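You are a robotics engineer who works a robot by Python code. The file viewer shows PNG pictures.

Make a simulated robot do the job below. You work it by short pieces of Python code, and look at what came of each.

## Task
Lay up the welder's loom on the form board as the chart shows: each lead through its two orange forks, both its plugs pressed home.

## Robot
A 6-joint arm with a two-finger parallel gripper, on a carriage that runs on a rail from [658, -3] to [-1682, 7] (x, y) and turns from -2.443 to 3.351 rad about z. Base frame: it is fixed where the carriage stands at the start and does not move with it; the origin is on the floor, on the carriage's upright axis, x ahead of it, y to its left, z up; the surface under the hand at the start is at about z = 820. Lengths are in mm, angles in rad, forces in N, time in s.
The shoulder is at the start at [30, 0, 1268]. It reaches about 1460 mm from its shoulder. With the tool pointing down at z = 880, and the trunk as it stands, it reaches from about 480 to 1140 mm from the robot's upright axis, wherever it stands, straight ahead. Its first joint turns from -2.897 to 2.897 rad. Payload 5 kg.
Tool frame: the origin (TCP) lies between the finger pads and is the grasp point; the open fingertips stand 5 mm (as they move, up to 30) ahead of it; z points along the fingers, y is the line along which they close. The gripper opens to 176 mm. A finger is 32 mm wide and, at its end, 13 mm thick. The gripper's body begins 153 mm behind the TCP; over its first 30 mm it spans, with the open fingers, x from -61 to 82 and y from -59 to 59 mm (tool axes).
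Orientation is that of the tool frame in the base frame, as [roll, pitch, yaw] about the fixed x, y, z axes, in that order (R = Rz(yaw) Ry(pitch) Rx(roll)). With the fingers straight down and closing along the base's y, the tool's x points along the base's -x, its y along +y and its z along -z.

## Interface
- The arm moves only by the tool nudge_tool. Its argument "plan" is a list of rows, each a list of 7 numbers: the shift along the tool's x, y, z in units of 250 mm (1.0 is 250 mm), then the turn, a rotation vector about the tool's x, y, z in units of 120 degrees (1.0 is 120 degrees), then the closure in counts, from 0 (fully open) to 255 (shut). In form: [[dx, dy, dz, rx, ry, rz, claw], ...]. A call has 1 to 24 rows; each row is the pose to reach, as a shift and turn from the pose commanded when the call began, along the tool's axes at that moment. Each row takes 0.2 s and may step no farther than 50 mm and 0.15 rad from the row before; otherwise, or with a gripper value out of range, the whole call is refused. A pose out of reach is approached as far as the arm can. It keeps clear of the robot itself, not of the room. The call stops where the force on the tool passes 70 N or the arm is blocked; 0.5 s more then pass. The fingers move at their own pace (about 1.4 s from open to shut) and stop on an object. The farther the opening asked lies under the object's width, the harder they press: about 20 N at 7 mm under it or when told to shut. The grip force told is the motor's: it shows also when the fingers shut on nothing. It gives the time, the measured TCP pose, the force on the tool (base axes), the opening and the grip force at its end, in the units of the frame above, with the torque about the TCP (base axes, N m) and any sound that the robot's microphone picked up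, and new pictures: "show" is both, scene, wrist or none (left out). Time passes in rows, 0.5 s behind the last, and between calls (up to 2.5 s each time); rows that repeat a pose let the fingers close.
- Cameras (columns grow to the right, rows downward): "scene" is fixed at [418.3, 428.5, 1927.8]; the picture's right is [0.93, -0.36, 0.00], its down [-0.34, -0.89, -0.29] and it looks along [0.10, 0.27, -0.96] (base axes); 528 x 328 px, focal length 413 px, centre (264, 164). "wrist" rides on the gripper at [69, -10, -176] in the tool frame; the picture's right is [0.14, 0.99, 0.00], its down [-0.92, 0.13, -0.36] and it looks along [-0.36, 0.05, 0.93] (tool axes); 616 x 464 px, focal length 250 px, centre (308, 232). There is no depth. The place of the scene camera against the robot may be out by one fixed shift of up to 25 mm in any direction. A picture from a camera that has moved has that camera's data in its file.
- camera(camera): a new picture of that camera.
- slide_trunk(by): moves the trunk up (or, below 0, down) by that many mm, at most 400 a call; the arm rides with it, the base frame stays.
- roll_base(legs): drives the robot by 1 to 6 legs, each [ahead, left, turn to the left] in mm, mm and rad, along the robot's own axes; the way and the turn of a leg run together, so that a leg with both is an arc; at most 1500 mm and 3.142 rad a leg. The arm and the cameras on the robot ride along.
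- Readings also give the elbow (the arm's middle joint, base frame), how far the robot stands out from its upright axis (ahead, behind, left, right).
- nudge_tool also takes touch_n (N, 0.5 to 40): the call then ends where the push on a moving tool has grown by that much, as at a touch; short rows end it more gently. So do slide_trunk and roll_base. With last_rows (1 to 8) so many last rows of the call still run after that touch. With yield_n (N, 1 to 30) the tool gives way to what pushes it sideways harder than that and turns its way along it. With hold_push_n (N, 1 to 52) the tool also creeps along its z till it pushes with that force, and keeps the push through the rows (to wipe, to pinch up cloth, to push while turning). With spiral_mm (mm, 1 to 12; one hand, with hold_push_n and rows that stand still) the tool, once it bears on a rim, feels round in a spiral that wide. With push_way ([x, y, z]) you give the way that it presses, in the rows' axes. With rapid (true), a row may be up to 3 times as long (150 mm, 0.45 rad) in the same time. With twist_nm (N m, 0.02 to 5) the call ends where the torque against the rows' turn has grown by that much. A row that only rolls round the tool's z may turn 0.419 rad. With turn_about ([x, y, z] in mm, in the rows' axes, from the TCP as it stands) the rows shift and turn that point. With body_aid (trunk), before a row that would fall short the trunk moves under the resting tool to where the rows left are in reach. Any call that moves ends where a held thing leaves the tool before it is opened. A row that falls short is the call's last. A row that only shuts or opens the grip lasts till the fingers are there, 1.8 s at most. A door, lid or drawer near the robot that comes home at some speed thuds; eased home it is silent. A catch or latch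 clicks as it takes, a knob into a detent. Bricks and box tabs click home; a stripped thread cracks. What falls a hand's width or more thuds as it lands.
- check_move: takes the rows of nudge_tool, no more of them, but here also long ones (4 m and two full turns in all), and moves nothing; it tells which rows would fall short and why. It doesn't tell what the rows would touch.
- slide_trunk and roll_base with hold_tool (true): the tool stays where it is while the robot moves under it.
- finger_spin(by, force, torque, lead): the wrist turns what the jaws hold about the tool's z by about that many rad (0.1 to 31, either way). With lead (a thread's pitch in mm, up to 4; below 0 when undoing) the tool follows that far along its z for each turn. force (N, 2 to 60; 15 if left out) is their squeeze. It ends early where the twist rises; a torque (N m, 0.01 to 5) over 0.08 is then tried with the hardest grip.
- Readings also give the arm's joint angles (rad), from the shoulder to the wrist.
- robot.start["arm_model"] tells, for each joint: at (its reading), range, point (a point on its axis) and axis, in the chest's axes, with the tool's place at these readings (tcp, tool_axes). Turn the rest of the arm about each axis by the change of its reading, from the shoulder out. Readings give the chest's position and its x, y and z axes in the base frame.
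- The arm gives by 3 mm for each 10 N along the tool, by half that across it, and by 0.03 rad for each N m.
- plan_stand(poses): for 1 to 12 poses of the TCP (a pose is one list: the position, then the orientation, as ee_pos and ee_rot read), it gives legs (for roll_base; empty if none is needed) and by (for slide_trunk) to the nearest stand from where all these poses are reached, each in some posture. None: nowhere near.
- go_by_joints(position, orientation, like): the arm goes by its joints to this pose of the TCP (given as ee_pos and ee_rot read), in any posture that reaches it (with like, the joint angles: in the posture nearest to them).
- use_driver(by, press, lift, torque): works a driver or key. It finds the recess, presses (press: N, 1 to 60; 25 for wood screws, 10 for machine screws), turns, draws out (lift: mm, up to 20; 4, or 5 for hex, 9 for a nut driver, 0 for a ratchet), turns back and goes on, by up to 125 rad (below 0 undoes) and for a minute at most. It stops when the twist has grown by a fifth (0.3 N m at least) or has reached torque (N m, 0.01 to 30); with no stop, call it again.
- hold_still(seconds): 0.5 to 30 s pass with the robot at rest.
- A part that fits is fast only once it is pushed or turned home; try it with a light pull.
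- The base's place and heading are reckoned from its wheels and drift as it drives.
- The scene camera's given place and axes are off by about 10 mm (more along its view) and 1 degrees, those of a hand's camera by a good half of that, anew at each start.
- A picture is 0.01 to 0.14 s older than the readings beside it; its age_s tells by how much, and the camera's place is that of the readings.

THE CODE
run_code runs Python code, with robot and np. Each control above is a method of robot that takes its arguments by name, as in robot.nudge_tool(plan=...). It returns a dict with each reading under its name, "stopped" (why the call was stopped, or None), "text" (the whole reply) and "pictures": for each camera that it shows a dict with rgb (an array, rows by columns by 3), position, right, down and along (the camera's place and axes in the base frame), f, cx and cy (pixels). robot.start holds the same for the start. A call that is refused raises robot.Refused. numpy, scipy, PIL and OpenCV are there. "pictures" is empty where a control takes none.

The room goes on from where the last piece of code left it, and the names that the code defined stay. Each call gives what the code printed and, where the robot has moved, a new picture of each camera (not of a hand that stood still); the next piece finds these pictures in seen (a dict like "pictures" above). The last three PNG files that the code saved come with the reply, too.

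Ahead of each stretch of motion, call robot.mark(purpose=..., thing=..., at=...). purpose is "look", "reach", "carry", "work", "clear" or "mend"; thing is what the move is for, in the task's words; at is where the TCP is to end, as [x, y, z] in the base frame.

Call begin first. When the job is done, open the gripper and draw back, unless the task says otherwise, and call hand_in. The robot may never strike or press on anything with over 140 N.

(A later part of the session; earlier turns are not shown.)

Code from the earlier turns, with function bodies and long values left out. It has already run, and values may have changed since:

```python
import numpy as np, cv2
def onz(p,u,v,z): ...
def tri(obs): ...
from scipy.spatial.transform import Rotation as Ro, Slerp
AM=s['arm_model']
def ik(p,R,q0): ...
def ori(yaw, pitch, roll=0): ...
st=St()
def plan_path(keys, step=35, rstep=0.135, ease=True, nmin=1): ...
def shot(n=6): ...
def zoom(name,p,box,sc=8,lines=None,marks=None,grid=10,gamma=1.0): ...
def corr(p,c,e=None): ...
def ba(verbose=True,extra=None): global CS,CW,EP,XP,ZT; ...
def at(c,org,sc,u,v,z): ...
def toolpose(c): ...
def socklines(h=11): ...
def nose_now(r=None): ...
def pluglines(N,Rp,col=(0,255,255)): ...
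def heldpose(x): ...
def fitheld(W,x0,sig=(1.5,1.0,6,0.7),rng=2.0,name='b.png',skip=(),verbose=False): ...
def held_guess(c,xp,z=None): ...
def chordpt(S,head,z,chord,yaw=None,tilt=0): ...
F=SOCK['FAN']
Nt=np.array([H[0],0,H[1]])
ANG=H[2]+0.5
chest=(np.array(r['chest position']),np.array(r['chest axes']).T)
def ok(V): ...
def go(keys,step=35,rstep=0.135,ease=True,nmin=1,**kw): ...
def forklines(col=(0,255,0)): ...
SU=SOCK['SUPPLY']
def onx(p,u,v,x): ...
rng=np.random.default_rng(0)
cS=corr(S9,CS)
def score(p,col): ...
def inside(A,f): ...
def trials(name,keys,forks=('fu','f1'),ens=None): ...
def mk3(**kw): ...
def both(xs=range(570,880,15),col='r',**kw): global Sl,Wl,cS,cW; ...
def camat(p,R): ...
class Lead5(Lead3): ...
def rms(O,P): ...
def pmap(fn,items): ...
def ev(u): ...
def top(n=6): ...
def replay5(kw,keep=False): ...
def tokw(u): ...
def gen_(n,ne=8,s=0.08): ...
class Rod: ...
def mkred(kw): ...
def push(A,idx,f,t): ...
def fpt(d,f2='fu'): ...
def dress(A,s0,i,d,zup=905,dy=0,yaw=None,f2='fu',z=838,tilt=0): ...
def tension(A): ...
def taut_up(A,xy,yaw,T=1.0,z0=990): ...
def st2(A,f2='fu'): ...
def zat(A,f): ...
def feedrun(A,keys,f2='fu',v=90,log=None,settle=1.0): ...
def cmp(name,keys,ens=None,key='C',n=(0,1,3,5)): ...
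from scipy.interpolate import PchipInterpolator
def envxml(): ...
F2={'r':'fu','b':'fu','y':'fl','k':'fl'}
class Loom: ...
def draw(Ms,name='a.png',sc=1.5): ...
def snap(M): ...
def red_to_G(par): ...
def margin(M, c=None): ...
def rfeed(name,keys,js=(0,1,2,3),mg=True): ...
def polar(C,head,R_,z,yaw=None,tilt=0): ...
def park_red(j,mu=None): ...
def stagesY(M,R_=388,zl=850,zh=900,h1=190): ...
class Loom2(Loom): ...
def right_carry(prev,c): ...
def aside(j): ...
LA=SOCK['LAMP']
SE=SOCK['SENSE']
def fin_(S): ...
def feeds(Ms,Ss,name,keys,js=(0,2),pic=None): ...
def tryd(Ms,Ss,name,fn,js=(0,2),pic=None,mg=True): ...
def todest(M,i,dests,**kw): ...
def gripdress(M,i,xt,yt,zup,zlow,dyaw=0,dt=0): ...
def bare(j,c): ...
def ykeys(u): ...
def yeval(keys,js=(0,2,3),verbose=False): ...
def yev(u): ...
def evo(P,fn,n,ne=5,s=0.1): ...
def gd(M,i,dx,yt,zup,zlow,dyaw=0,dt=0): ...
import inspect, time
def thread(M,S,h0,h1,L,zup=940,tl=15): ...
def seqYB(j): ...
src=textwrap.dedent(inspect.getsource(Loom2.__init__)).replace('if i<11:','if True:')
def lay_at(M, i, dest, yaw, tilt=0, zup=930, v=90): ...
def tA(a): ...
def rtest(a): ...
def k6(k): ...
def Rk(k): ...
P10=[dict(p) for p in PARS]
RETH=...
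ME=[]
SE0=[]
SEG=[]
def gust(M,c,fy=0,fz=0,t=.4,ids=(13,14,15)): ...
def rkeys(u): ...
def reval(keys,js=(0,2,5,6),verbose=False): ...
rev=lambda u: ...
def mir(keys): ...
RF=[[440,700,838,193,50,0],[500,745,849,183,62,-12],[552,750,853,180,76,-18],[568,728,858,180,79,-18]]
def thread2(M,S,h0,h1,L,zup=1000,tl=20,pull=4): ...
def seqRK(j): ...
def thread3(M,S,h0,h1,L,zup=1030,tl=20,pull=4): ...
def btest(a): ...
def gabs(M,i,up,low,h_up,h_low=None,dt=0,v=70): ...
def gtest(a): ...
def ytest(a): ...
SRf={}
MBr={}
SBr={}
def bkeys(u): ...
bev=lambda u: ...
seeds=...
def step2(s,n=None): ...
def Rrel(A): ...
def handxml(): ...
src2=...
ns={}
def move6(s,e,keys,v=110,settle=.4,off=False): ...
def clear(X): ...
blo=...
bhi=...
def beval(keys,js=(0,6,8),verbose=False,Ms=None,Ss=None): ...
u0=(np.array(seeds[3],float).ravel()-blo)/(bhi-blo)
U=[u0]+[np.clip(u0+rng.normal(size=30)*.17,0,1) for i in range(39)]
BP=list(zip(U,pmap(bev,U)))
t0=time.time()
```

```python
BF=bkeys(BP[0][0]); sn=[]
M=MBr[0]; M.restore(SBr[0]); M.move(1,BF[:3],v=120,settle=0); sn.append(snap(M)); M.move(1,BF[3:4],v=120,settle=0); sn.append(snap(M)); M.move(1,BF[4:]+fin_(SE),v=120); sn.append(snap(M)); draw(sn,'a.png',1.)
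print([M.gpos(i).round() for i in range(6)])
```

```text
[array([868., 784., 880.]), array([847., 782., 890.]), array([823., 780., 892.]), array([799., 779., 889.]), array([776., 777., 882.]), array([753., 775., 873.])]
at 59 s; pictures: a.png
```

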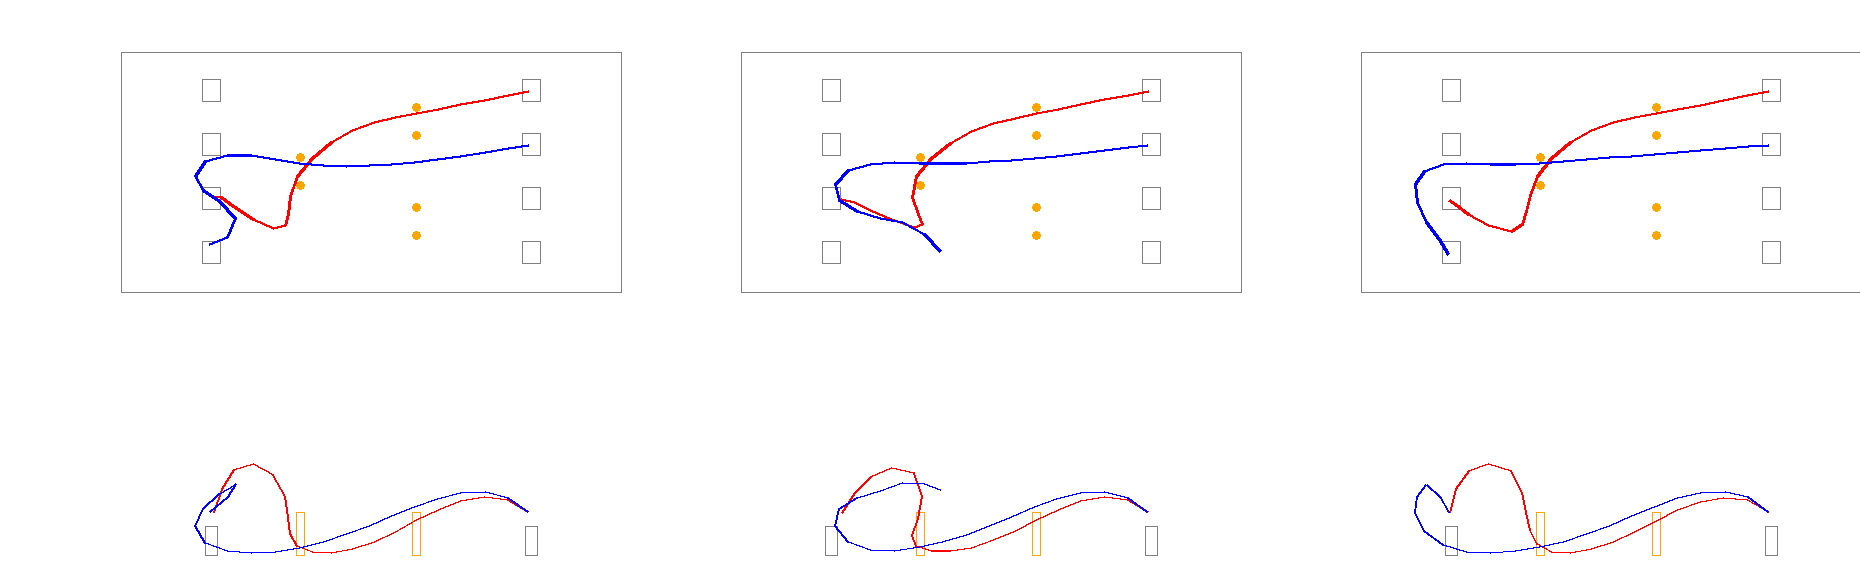

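```python
def pk(v,c=255):
    R=Rk(v)@Rrel(ANG); y,pt,ro=Ro.from_matrix(R@np.diag([1.,-1,-1])).as_euler('ZYX',degrees=True); y+=360*round((v[3]-y)/360)
    return (np.array(v[:3],float)-R@Nt,y,-pt,c,ro)
for k in RETH+RF: print(np.round(k,1),[np.round(x,1) for x in pk(k)])
M=ME[0]; M.restore(SE0[0]); M.move(1,RF+fin_(SU)[:1]); print('clear',clear(M.X))
V=plan_path([pk(k) for k in RETH+RF+fin_(SU)]); print(len(V),ok(V[:len(V)//2]),ok(V))
```

```text
[510 718 865 187  88] [array([489.6, 715.5, 904.5]), np.float64(187.0), np.float64(-24.4), np.int64(255), np.float64(0.0)]
[432.7 693.8 888.  195.   75. ] [array([421.9, 691. , 931.1]), np.float64(195.0), np.float64(-11.4), np.int64(255), np.float64(0.0)]
[418.3 693.3 880.8 197.   60. ] [array([418.7, 693.5, 925.3]), np.float64(197.0), np.float64(3.6), np.int64(255), np.float64(0.0)]
[406.4 684.  843.9 198.1  35. ] [array([424.6, 689.9, 884.2]), np.float64(198.1), np.float64(28.6), np.int64(255), np.float64(0.0)]
[396.9 680.9 830.4 198.1  20. ] [array([424.4, 689.9, 864.3]), np.float64(198.1), np.float64(43.6), np.int64(255), np.float64(0.0)]
[440 700 838 193  50   0] [array([447.9, 701.8, 881.8]), np.float64(193.0), np.float64(13.6), np.int64(255), np.float64(0.0)]
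[500 745 849 183  62 -12] [array([499.3, 735.7, 892.6]), np.float64(183.3), np.float64(1.6), np.int64(255), np.float64(-12.0)]
[552 750 853 180  76 -18] [array([540.1, 736.7, 893.9]), np.float64(176.1), np.float64(-11.8), np.int64(255), np.float64(-18.4)]
[568 728 858 180  79 -18] [array([553.8, 714.9, 898.2]), np.float64(175.1), np.float64(-14.6), np.int64(255), np.float64(-18.6)]
clear 5.28528026216577
would fall short: row 18, 19, 20 (row 18: the arm can't take that pose from this posture; short by 18.0 mm and 0.105 rad; another posture of the arm reaches the last pose; with body_aid the robot looks for a place from which the rows are in reach)
26 True False
at 59 s; pictures: scene, wrist
```

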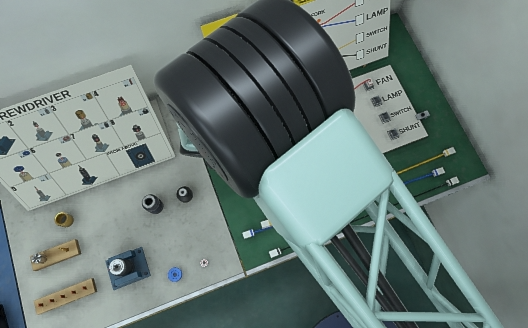

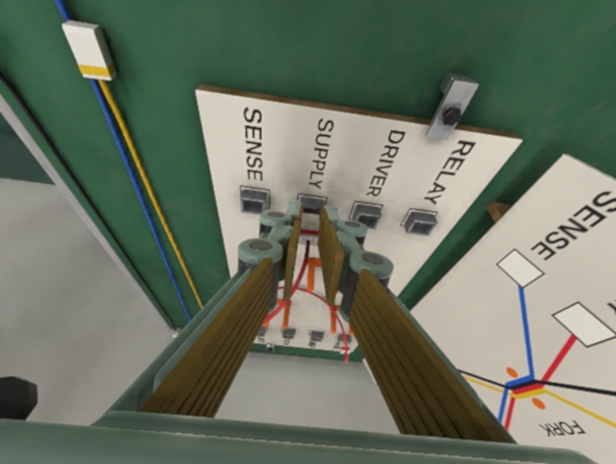

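```python
print(chest,AM['range'])
def qpath(keys,ch=None,q0=None,every=1):
    global chest
    c0=chest
    if ch is not None: chest=ch
    q=np.array(q0 if q0 is not None else st.last['joint angles']); V=plan_path(keys); out=[]
    for v in V:
        q,e=ik(v[:3],ori(v[3],v[4],v[6]),q); out.append(np.r_[v[[0,1,2,3,4,6]].round(),q[[0,1,3,4,5,6]].round(2),round(e,1)])
    chest=c0; np.set_printoptions(suppress=True,linewidth=200); print(np.array(out)[::every]); return q
chest=(np.array(st.last['chest position'],float),np.array(st.last['chest axes'],float).T)
qpath([pk(k) for k in RETH+RF+fin_(SU)])
```

```text
(array([ 603.4,   -1.4, 1357.1]), array([[ 1.    ,  0.0099,  0.    ],
       [-0.0099,  1.    ,  0.0001],
       [ 0.    , -0.0001,  1.    ]])) [[-2.86234, 2.86234], [-1.46608, 2.05949], [0.0, 0.0], [0.03491, 2.56563], [-2.86234, 2.86234], [-2.00713, 2.00713], [-3.00197, 3.00197]]
[[524.   727.   894.   182.   -26.     0.    -1.92   1.07   1.79  -0.84   0.6    2.64   0.  ]
 [493.   717.   903.   187.   -25.     0.    -1.96   1.04   1.82  -0.85   0.56   2.62   0.  ]
 [463.   706.   915.   190.   -22.     0.    -1.98   1.01   1.86  -0.82   0.51   2.57   0.  ]
 [433.   695.   927.   193.   -16.     0.    -1.99   0.97   1.89  -0.72   0.43   2.43   0.  ]
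 [421.   691.   931.   195.    -9.     0.    -1.95   0.95   1.91  -0.49   0.33   2.14   0.  ]
 [419.   693.   928.   197.    -2.     0.    -1.89   0.95   1.91  -0.1    0.28   1.69   0.  ]
 [419.   693.   924.   197.     6.     0.    -1.83   0.96   1.91   0.35   0.3    1.19   0.  ]
 [421.   692.   913.   198.    13.     0.    -1.77   0.98   1.9    0.69   0.37   0.8    0.  ]
 [423.   691.   898.   198.    21.     0.    -1.71   1.03   1.87   0.88   0.47   0.55   0.  ]
 [425.   690.   885.   198.    28.     0.    -1.66   1.08   1.84   0.98   0.59   0.41   0.  ]
 [425.   690.   875.   198.    36.     0.    -1.61   1.13   1.79   1.03   0.71   0.32   0.  ]
 [424.   690.   865.   198.    43.     0.    -1.57   1.19   1.74   1.05   0.84   0.27   0.  ]
 [428.   692.   868.   197.    37.     0.    -1.6    1.14   1.79   1.05   0.72   0.31   0.  ]
 [433.   694.   872.   196.    29.     0.    -1.64   1.1    1.83   1.02   0.59   0.38   0.  ]
 [439.   697.   876.   195.    22.     0.    -1.68   1.06   1.86   0.96   0.47   0.49   0.  ]
 [446.   701.   881.   193.    15.     0.    -1.73   1.03   1.88   0.81   0.35   0.7    0.  ]
 [463.   714.   887.   190.     9.    -3.    -1.74   1.01   1.92   0.77   0.23   0.81   0.  ]
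 [483.   729.   891.   186.     5.    -8.    -1.75   0.99   1.97   1.23   0.09   0.41   0.  ]
 [503.   736.   893.   183.     1.   -13.    -1.77   0.99   2.02   0.25  -0.09   1.45   0.  ]
 [520.   736.   893.   179.    -5.   -16.    -1.8    0.99   2.04   0.8   -0.21   0.99   0.  ]
 [540.   737.   894.   176.   -12.   -18.    -1.83   1.     2.05   1.06  -0.33   0.78   0.  ]
 [553.   715.   898.   175.   -16.   -18.    -1.85   1.     2.08   1.18  -0.39   0.7    0.  ]
 [549.   720.   897.   177.   -20.   -12.    -1.88   1.02   1.98   1.69  -0.4    0.16   0.  ]
 [544.   726.   895.   178.   -24.    -6.    -1.89   1.04   1.88   2.09  -0.49  -0.26   0.  ]
 [539.   732.   887.   180.   -26.     0.    -1.9    1.08   1.77   2.32  -0.61  -0.49   0.  ]
 [539.   732.   870.   180.   -26.     0.    -1.9    1.11   1.76   2.3   -0.6   -0.47   0.  ]]
at 59 s; pictures: none, as the robot has not moved
```

```python
RF2=[[440,700,838,193,50,0],[500,742,849,163,59,0],[550,750,853,136,64,0],[568,731,857,134,68,0],[564,731,855,160,81,0]]
def rt(a):
    keys,j=a; M=ME[j]; M.restore(SE0[j]); Z=M.move(1,keys+fin_(SU),v=100,settle=.6); return f'{j} max{Z[:,0].max():.0f}/{Z[:,1].max():.0f} cl{clear(M.X[:-45]):.0f} {M.all()}'
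print(*pmap(rt,[(RF2,j) for j in range(10)]),sep='\n')
qpath([pk(k) for k in RETH+RF2+fin_(SU)],every=2)
V=plan_path([pk(k) for k in RETH+RF2+fin_(SU)]); print(ok(V))
```

```text
0 max869/849 cl5 r:866/837[598, 699, 915]
1 max869/849 cl5 r:865/837[597, 698, 914]
2 max863/847 cl5 r:860/838[592, 697, 923]
3 max872/848 cl5 r:871/837[594, 698, 917]
4 max867/850 cl5 r:863/837[597, 699, 915]
5 max876/851 cl5 r:875/837[597, 703, 918]
6 max865/847 cl5 r:861/838[595, 700, 922]
7 max920/850 cl5 r:920/837[597, 700, 913]
8 max920/850 cl5 r:920/838[597, 701, 920]
9 max870/849 cl5 r:867/836[599, 698, 913]
[[523.   727.   894.   182.   -26.     0.    -1.92   1.07   1.79  -0.84   0.6    2.64   0.  ]
 [461.   705.   915.   190.   -21.     0.    -1.98   1.01   1.86  -0.82   0.5    2.56   0.  ]
 [421.   691.   931.   196.    -8.     0.    -1.94   0.95   1.91  -0.45   0.32   2.09   0.  ]
 [419.   693.   922.   197.     7.     0.    -1.82   0.96   1.91   0.42   0.31   1.1    0.  ]
 [424.   690.   895.   198.    23.     0.    -1.7    1.04   1.87   0.91   0.49   0.51   0.  ]
 [425.   690.   872.   198.    38.     0.    -1.6    1.15   1.78   1.04   0.75   0.31   0.  ]
 [430.   692.   869.   197.    34.     0.    -1.61   1.13   1.8    1.04   0.68   0.33   0.  ]
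 [441.   698.   878.   195.    19.     0.    -1.7    1.05   1.87   0.91   0.42   0.56   0.  ]
 [466.   716.   887.   184.     9.     0.    -1.74   1.01   1.89   0.62   0.28   1.05   0.  ]
 [490.   736.   892.   169.     6.     0.    -1.73   1.01   1.87   0.41   0.25   1.51   0.  ]
 [514.   746.   895.   154.     3.     0.    -1.72   1.01   1.85   0.19   0.25   1.97   0.  ]
 [538.   751.   896.   139.     1.     0.    -1.7    1.01   1.83   0.04   0.29   2.37   0.  ]
 [562.   735.   901.   138.    -9.     0.    -1.72   1.02   1.77  -0.22   0.48   2.65   0.  ]
 [553.   736.   898.   152.   -14.     0.    -1.78   1.04   1.74  -0.38   0.55   2.59   0.  ]
 [546.   735.   896.   167.   -20.     0.    -1.84   1.06   1.74  -0.58   0.6    2.58   0.  ]
 [539.   732.   887.   180.   -26.     0.    -1.9    1.08   1.77  -0.82   0.61   2.65   0.  ]]
True
at 59 s; pictures: scene, wrist
```

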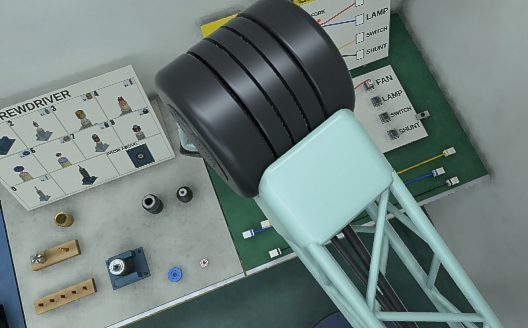

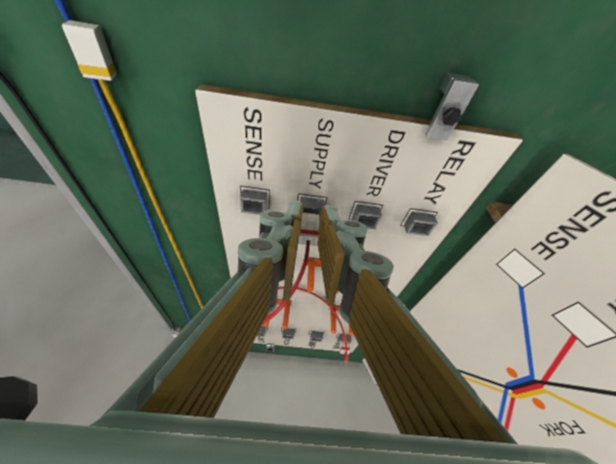

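```python
robot.mark(purpose='mend',thing='red lead, back into its first orange fork',at=pk(RETH[-1])[0].round().tolist())
r=go([pk(k) for k in RETH[:3]],step=30)
both(range(480,880,25))
```

```text
t 61.5 pos [419.9, 693.7, 925.2] F [0.7, 0.0, 0.0] T [0.01, 0.0, -0.02] w 16.2 gf 20.2 stop None
   > joints allow a turn about the tool's z of: [1.571, -4.363]
   err [ 1.2  0.2 -0.1] [-0.04  0.03  0.05] q [-1.852, 0.953, 0.0, 1.908, 0.218, 0.291, 1.332]
[[480.0, 660.0, 830.0, 0.0], [505.0, 660.0, 830.0, 0.0], [530.0, 660.0, 830.0, 0.0], [555.0, 660.0, 830.0, 0.0], [580.0, 660.0, 830.0, 0.0], [605.0, 660.0, 830.0, 0.0], [630.0, 660.0, 830.0, 0.0], [655.0, 660.0, 830.0, 0.0], [680.0, 660.0, 830.0, 0.0], [705.0, 660.0, 830.0, 0.0], [730.0, 660.0, 830.0, 0.0], [755.0, 660.0, 830.0, 0.0], [780.0, 660.0, 830.0, 0.0], [805.0, 660.0, 830.0, 0.0], [830.0, 660.0, 830.0, 0.0], [855.0, 660.0, 830.0, 0.0]]
at 62 s; pictures: scene, wrist, a.png, b.png
```

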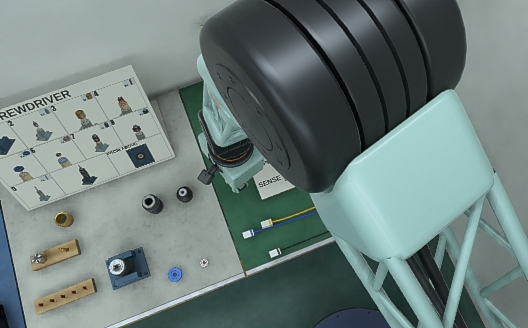

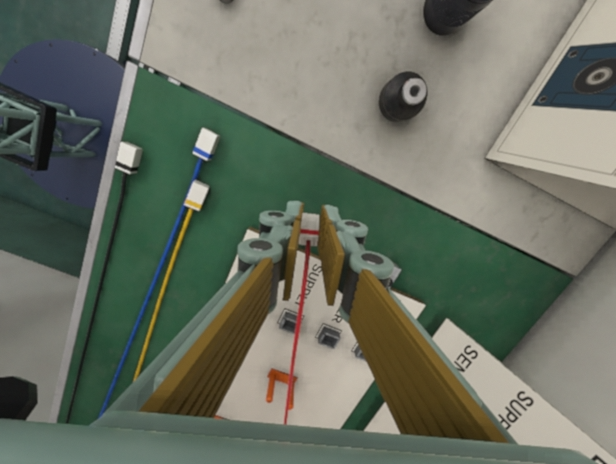

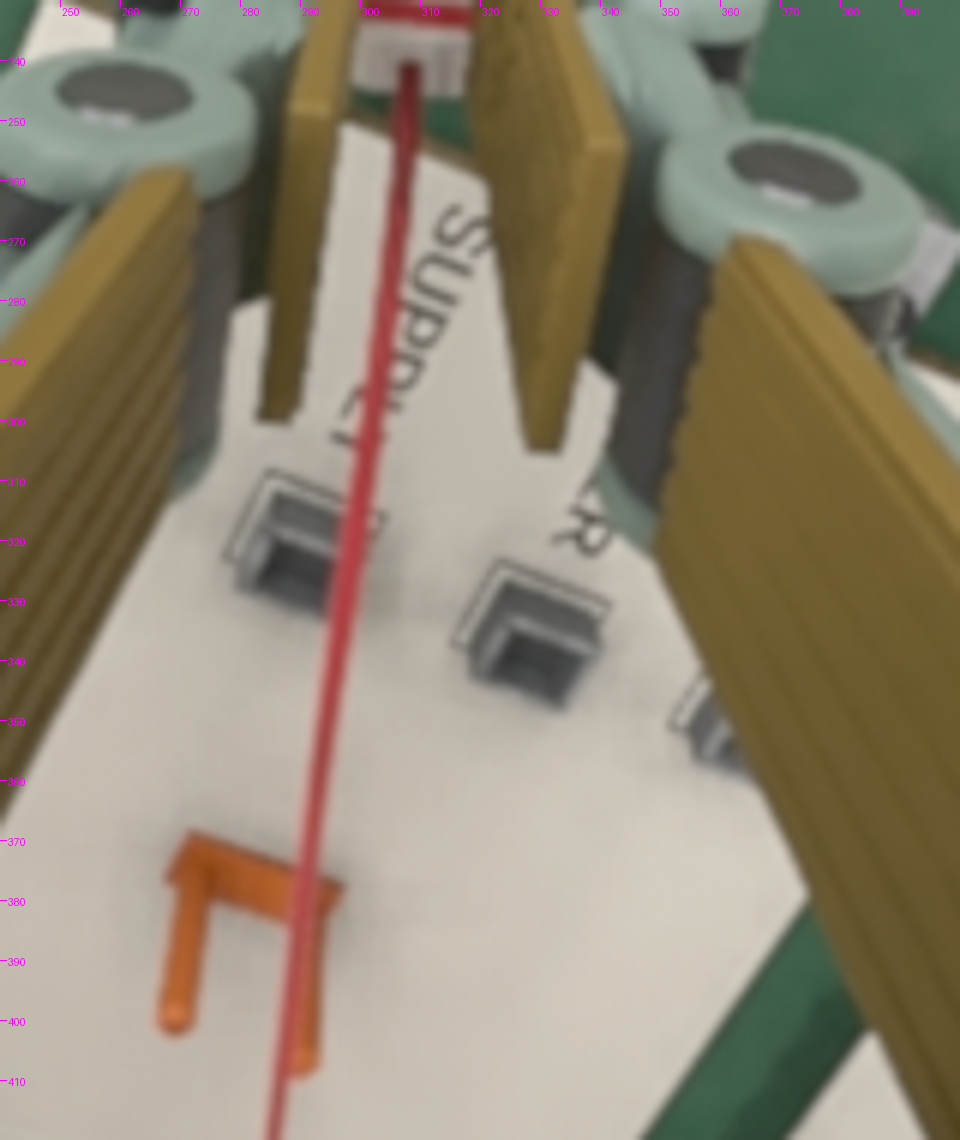

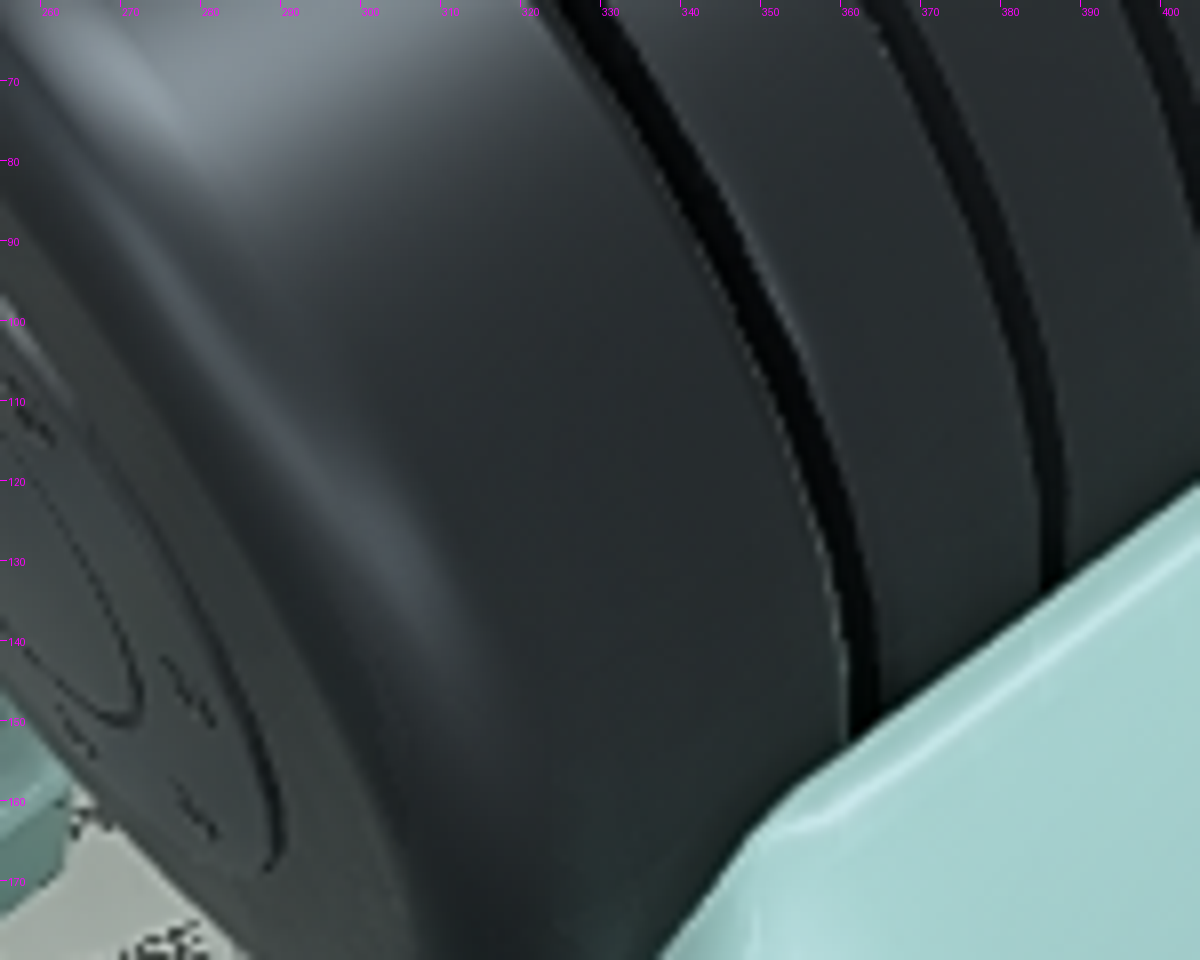

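```python
def rowwire(c,v,u0,u1,col='r'):
    s_=score(c,col)[v,u0:u1].astype(float); s_=np.maximum(s_-0.5*s_.max(),0); return u0+0.5+(s_*np.arange(u1-u0)).sum()/s_.sum(),v+.5
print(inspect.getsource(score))
for v in (270,300,345,360,415,420):
    uv=rowwire(cW,v,278,315); print(np.round(uv,1),[onz(cW,uv,z).round(1) for z in (880,890,900)])
zoom('a.png',cW,(255,355,315,425),12,lines=forklines())
M=ME[0]; M.restore(SEG[0]) if False else None
print(nose_now(),pk(RETH[2]))
```

```text
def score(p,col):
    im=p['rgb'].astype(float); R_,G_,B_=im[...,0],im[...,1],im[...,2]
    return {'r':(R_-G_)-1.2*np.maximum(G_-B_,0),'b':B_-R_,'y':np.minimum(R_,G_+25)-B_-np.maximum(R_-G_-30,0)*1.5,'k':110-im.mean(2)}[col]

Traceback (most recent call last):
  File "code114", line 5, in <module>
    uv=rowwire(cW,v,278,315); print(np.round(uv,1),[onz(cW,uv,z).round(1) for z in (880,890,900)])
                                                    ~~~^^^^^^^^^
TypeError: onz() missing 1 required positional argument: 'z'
at 62 s; pictures: none, as the robot has not moved
```

```python
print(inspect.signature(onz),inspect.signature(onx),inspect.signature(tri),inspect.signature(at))
for v in (270,300,345,360,415,420):
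    uv=rowwire(cW,v,278,315); print(np.round(uv,1),[onz(cW,*uv,z).round(1) for z in (880,890,900)])
zoom('a.png',cW,(255,355,315,425),10,lines=forklines())
```

```text
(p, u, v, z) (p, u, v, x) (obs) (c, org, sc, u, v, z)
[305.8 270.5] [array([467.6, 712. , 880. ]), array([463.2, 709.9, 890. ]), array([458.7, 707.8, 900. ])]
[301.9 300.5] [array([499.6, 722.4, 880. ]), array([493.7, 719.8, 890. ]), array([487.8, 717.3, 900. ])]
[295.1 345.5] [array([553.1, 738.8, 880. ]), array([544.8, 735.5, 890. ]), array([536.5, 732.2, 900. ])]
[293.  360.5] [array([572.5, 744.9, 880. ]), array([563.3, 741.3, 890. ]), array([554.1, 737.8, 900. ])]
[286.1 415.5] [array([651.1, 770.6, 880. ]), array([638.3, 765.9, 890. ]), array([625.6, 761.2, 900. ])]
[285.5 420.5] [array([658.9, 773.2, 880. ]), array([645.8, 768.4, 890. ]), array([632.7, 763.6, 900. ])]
at 62 s; pictures: a.png
```

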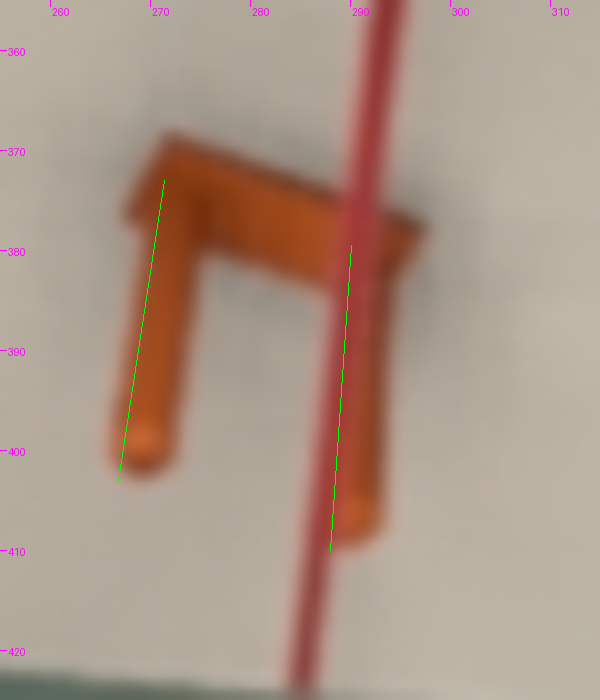

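```python
h_=198.3
KL=[chordpt(F,h_,893,476,h_,52),chordpt(F,h_,860,479,h_,35),chordpt(F,h_,839,487,h_,20)]
r=go([pk(k) for k in KL],step=25)
both(range(480,880,25))
```

```text
t 63.8 pos [422.8, 688.3, 863.3] F [1.5, -0.9, -0.5] T [0.08, 0.01, -0.05] w 16.2 gf 19.6 stop None
   > joints allow a turn about the tool's z of: [2.618, -3.142]
   err [ 0.7  1.  -0. ] [0.14 0.32 0.02] q [-1.571, 1.196, 0.0, 1.74, 1.063, 0.85, 0.258]
[[480.0, 660.0, 830.0, 0.0], [505.0, 715.5, 841.0, 55.0], [530.0, 725.0, 830.0, 39.0], [555.0, 660.0, 830.0, 0.0], [580.0, 660.0, 830.0, 0.0], [605.0, 660.0, 830.0, 0.0], [630.0, 660.0, 830.0, 0.0], [655.0, 660.0, 830.0, 0.0], [680.0, 660.0, 830.0, 0.0], [705.0, 660.0, 830.0, 0.0], [730.0, 660.0, 830.0, 0.0], [755.0, 660.0, 830.0, 0.0], [780.0, 660.0, 830.0, 0.0], [805.0, 660.0, 830.0, 0.0], [830.0, 660.0, 830.0, 0.0], [855.0, 660.0, 830.0, 0.0]]
at 64 s; pictures: scene, wrist, a.png, b.png
```

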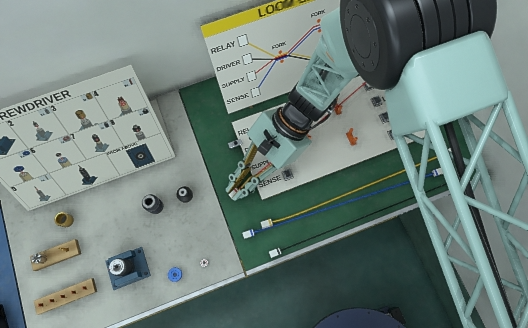

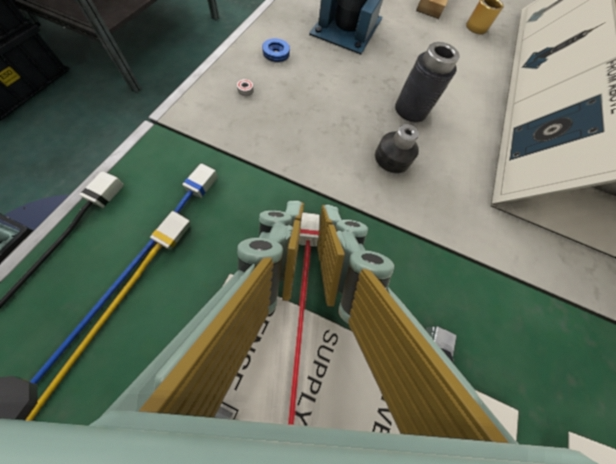

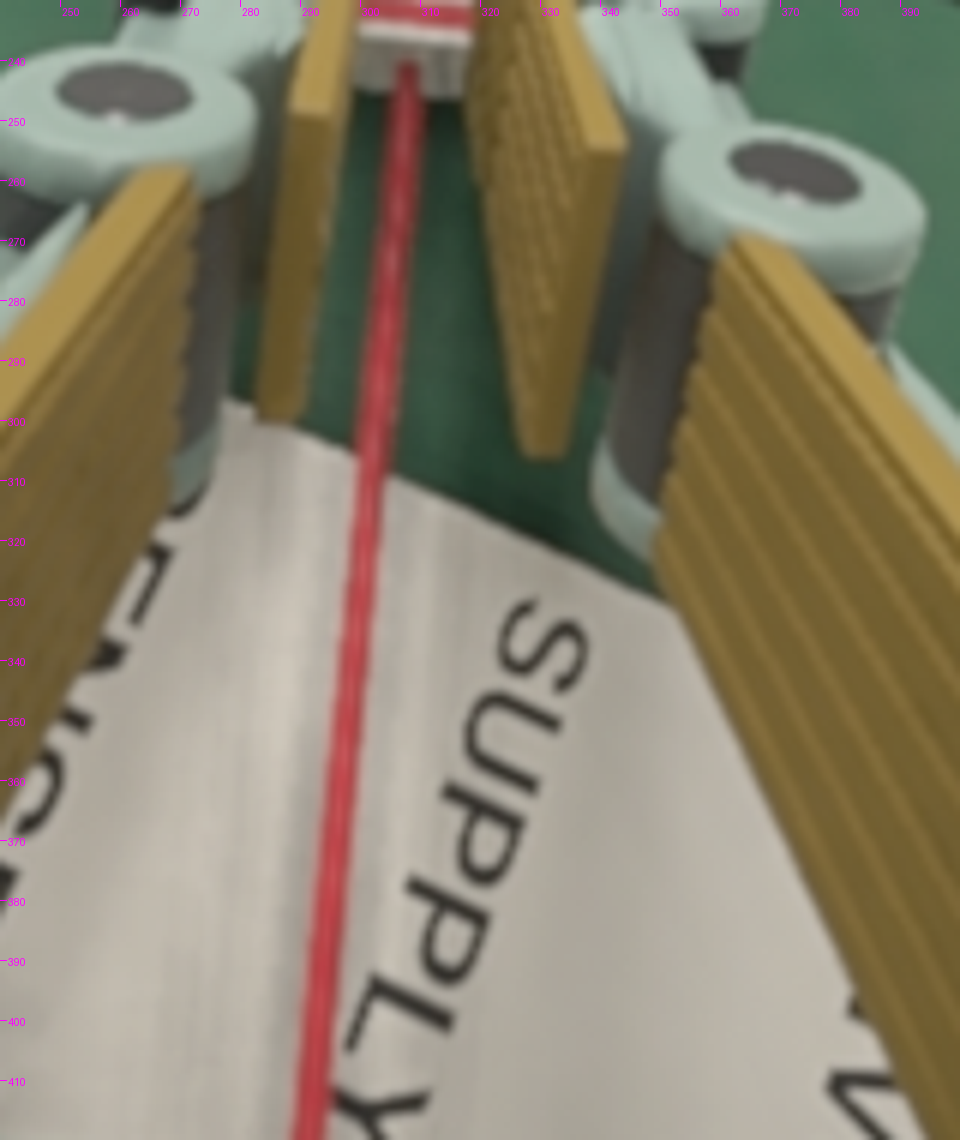

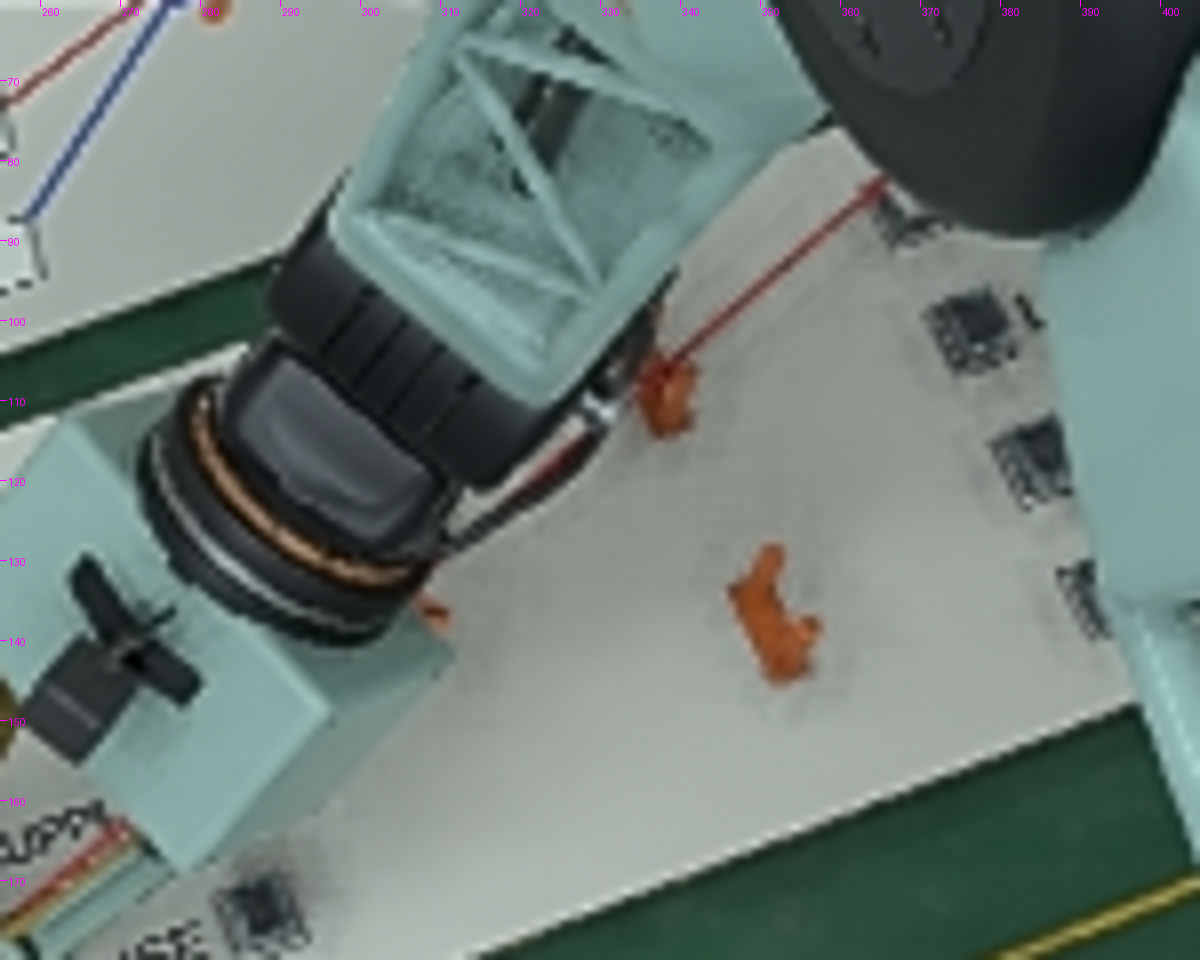

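```python
SE1=[]
for j in range(10):
    M=ME[j]; M.restore(SE0[j]); M.move(1,[KL[-1]]); SE1.append(M.state())
def rt(a):
    keys,j=a; M=ME[j]; M.restore(SE1[j]); Z=M.move(1,keys+fin_(SU),v=100,settle=.6); a_=f'{M.z("fu"):.0f}/{M.z("f1"):.0f}({Z[:,1].max():.0f})y{M.peak()[1]}'; gust(M,'r',fy=-.008,fz=.015,t=.3); return a_+('' if M.z('f1')<850 else '!')
VAR={'RF2':RF2,
 'a':[[440,700,838,193,50,0],[500,742,849,163,62,0],[550,750,853,138,69,0],[565,733,856,140,73,0],[563,731,854,160,82,0]],
 'b':[[440,700,838,193,53,0],[500,742,849,163,65,0],[548,750,853,142,73,0],[560,735,855,150,78,0]],
 'c':[[440,700,838,193,47,0],[500,742,849,163,60,0],[550,750,853,138,69,0],[562,733,855,150,78,0]],
 'd':[[440,705,838,190,55,0],[500,755,849,160,66,0],[555,755,853,140,72,0],[563,733,855,150,78,0]]}
for n,k in VAR.items(): print(n,*pmap(rt,[(k,j) for j in range(10)]))
```

```text
RF2 866/837(852)y699 865/837(851)y697 860/838(849)y697 869/837(849)y698 863/837(851)y699 876/837(853)y703 861/838(849)y700 920/837(850)y700 920/838(851)y701 866/836(851)y698
a 865/837(852)y699 865/837(851)y698 860/838(849)y697 869/837(849)y698 863/837(851)y700 872/838(853)y704 861/838(849)y700 873/837(850)y701 920/838(851)y701 866/837(851)y700
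b 864/837(852)y699 864/837(851)y698 859/838(849)y697 865/837(849)y698 863/837(851)y701 868/838(853)y705 860/838(849)y699 870/837(850)y703 868/837(851)y700 864/837(851)y700
c 866/837(852)y700 866/837(851)y698 860/838(849)y698 871/837(849)y698 864/837(851)y701 920/838(853)y703 863/837(849)y699 920/837(850)y700 920/839(851)y704 871/837(851)y700
d 864/837(852)y699 864/837(851)y698 859/838(849)y697 864/837(849)y698 863/837(851)y700 867/839(853)y705 860/838(849)y699 870/837(850)y702 867/838(851)y700 864/837(851)y699
at 64 s; pictures: none, as the robot has not moved
```

```python
RFb=VAR['b']
robot.mark(purpose='carry',thing='red lead, left plug to the SUPPLY socket',at=pk([*SU,851,180,90])[0].round().tolist())
r=go([pk(k) for k in RFb[:2]],step=25)
both(range(540,880,25))
```

```text
t 66.3 pos [495.6, 742.9, 892.9] F [0.9, 0.5, 0.4] T [-0.01, 0.02, 0.01] w 16.2 gf 19.7 stop None
   > joints allow a turn about the tool's z of: [0.873, -5.061]
   err [-1.  -0.1 -0.5] [0.02 0.17 0.12] q [-1.772, 1.016, 0.0, 1.815, -0.061, 0.321, 2.112]
[[540.0, 722.0, 908.0, 30.0], [565.0, 710.0, 904.0, 55.0], [590.0, 698.5, 901.0, 39.0], [615.0, 703.0, 882.0, 32.0], [640.0, 742.0, 846.0, 45.0], [665.0, 763.5, 830.0, 13.0], [690.0, 660.0, 830.0, 0.0], [715.0, 660.0, 830.0, 0.0], [740.0, 660.0, 830.0, 0.0], [765.0, 660.0, 830.0, 0.0], [790.0, 660.0, 830.0, 0.0], [815.0, 660.0, 830.0, 0.0], [840.0, 660.0, 830.0, 0.0], [865.0, 660.0, 830.0, 0.0]]
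at 66 s; pictures: scene, wrist, a.png, b.png
```

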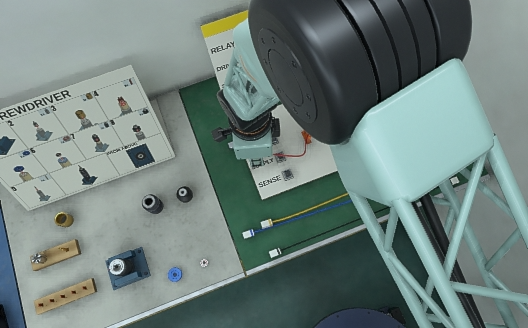

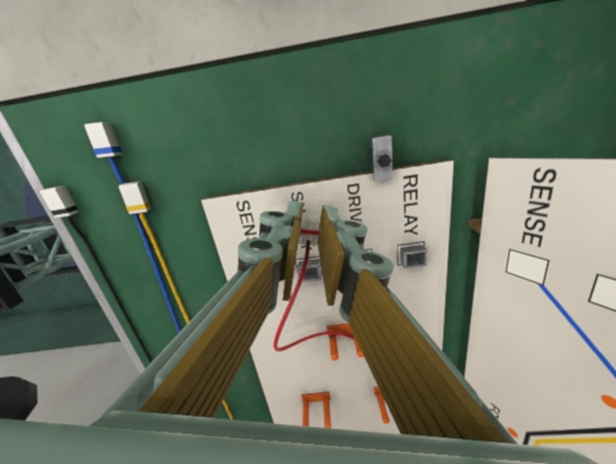

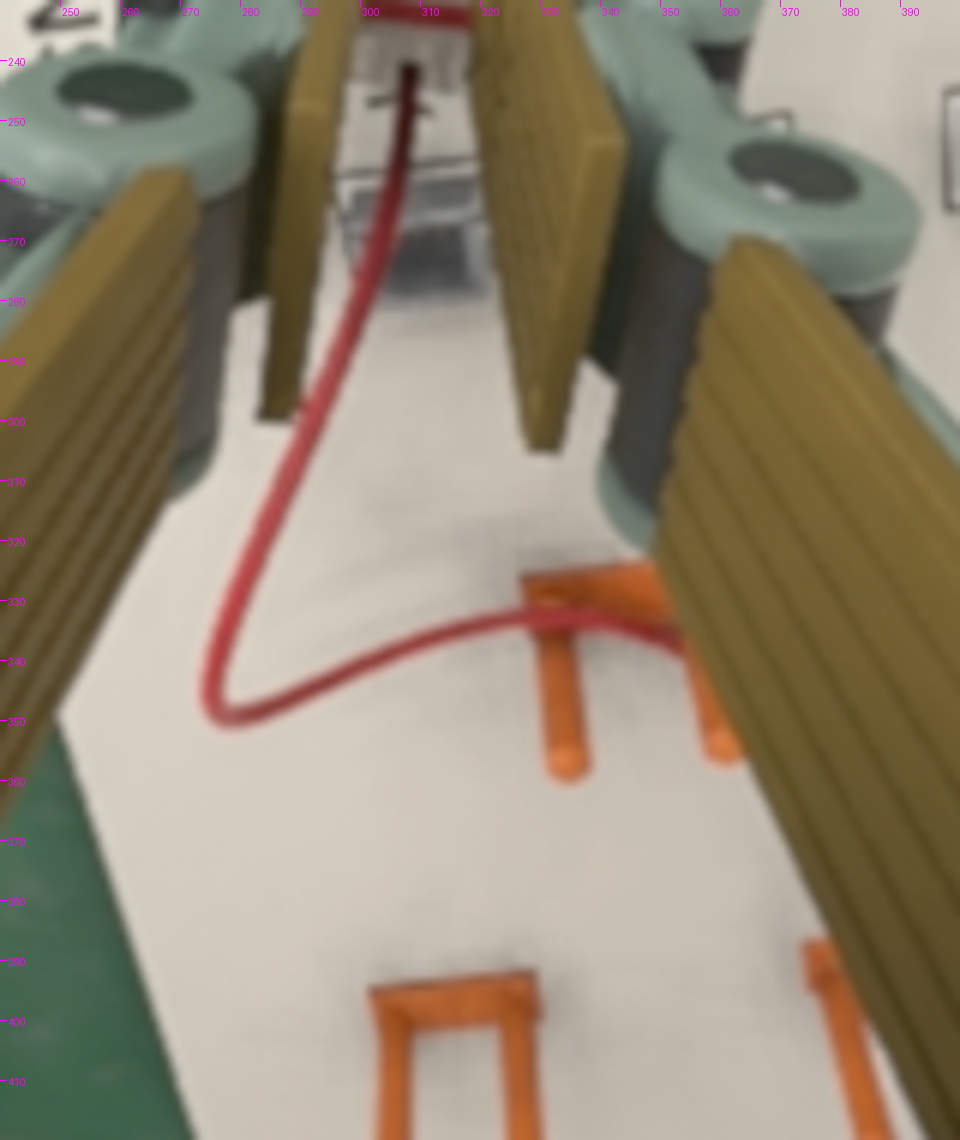

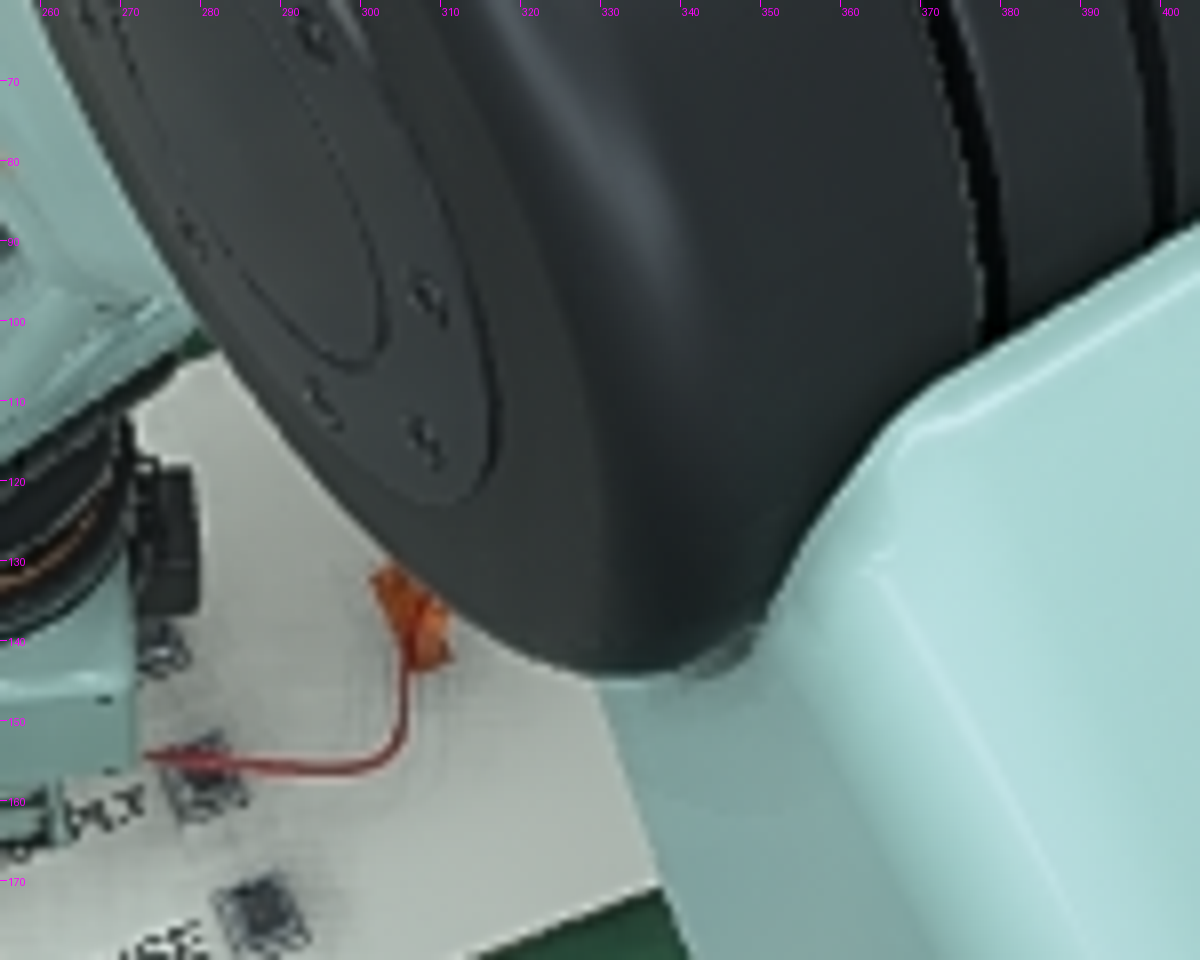

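```python
OBS={'r_mid':(cW,cS)}
def overlay(name,c,box,sc,Ps,cols=((0,255,0),(0,200,255),(255,255,0)),gamma=.8):
    L=[]
    for P,col in zip(Ps,cols): L+=[(a,b,col) for a,b in zip(P[:-1],P[1:])]
    zoom(name,c,box,sc,lines=L,gamma=gamma)
Ps=[]
for j in (0,6,8):
    M=ME[j]; M.restore(SE1[j]); M.move(1,RFb[:2],v=100,settle=.6); Ps.append(M.pts().copy()); print(M.pts()[10:].round().tolist())
overlay('a.png',cW,(255,230,400,430),5,Ps); overlay('b.png',cS,(255,110,335,180),10,Ps)
import os
```

```text
[[667.0, 766.0, 832.0], [649.0, 751.0, 837.0], [634.0, 735.0, 848.0], [623.0, 720.0, 864.0], [611.0, 709.0, 882.0], [594.0, 705.0, 900.0], [573.0, 708.0, 912.0], [551.0, 716.0, 914.0], [531.0, 727.0, 904.0], [516.0, 735.0, 887.0]]
[[664.0, 766.0, 833.0], [647.0, 749.0, 839.0], [633.0, 732.0, 850.0], [621.0, 717.0, 865.0], [608.0, 707.0, 883.0], [592.0, 702.0, 901.0], [572.0, 704.0, 915.0], [550.0, 715.0, 912.0], [531.0, 726.0, 901.0], [515.0, 735.0, 885.0]]
[[667.0, 769.0, 832.0], [650.0, 753.0, 837.0], [636.0, 736.0, 848.0], [625.0, 720.0, 864.0], [613.0, 709.0, 881.0], [596.0, 704.0, 898.0], [574.0, 707.0, 910.0], [551.0, 715.0, 911.0], [531.0, 726.0, 903.0], [515.0, 734.0, 886.0]]
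at 66 s; pictures: a.png, b.png
```

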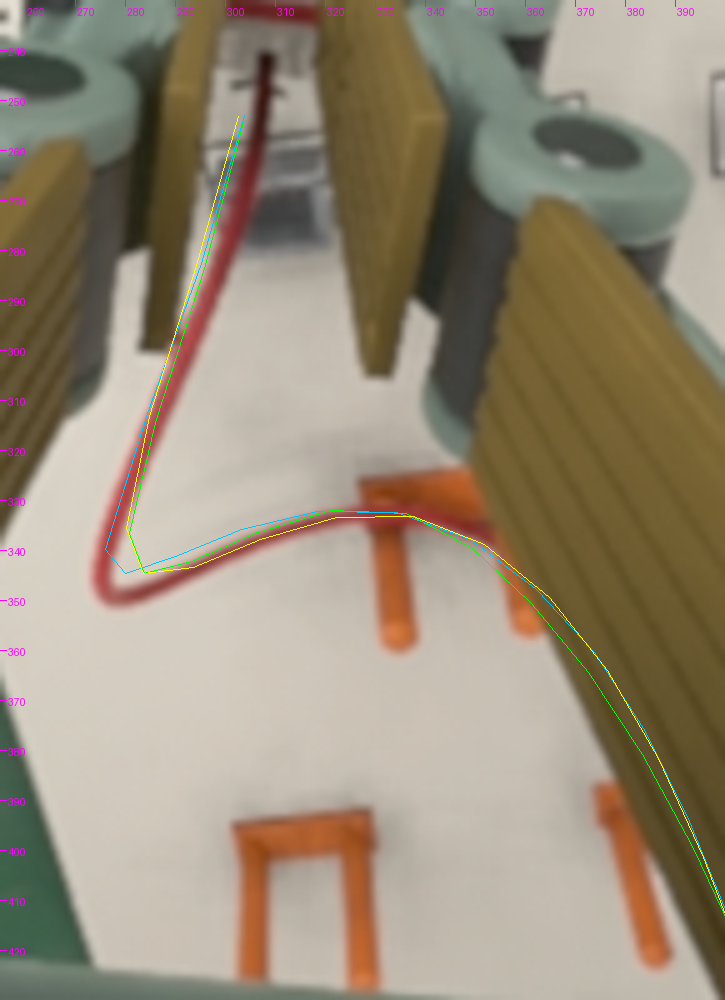

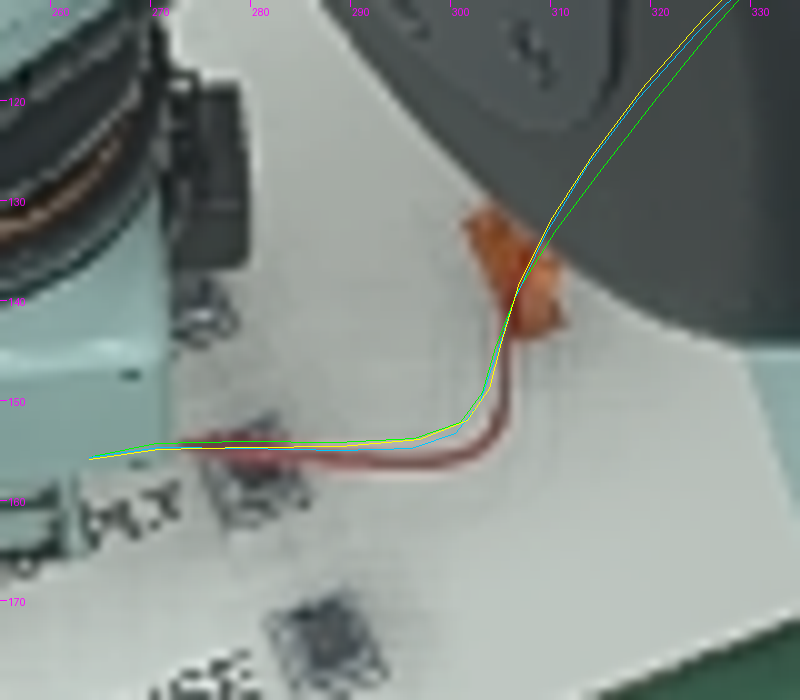

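```python
r=go([pk(k) for k in RFb[2:]+[[562.4,733,850,180,90]]],step=25)
Wl=shot(); cW=corr(Wl,CW); p,R=toolpose(cW); N_=p+R@Nt; print(nose_now(),N_)
zoom('a.png',cW,(230,170,450,380),5,lines=socklines()+forklines(),gamma=.8)
zoom('b.png',cW,(280,185,345,255),14,lines=socklines()+pluglines(N_,R@Rrel(ANG).T),gamma=.7)
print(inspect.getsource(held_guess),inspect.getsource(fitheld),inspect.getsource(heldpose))
```

```text
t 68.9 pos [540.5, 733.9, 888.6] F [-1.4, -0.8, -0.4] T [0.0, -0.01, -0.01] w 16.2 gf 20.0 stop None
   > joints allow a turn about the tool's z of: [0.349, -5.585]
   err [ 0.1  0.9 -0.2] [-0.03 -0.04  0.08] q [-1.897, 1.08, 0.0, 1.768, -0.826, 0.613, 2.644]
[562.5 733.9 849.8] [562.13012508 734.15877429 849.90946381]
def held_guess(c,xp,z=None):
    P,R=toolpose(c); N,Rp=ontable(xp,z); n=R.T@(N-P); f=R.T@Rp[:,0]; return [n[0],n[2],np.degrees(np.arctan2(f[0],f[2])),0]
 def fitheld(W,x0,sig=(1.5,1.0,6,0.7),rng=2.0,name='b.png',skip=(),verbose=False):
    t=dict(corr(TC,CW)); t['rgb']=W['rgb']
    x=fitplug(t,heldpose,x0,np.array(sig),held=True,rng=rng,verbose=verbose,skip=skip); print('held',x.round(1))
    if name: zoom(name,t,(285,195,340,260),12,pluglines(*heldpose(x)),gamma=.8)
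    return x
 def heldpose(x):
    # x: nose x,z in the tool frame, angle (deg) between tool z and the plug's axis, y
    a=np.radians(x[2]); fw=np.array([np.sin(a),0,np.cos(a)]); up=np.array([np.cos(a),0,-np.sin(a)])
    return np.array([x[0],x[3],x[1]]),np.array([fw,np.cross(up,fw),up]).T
at 69 s; pictures: scene, wrist, a.png, b.png
```

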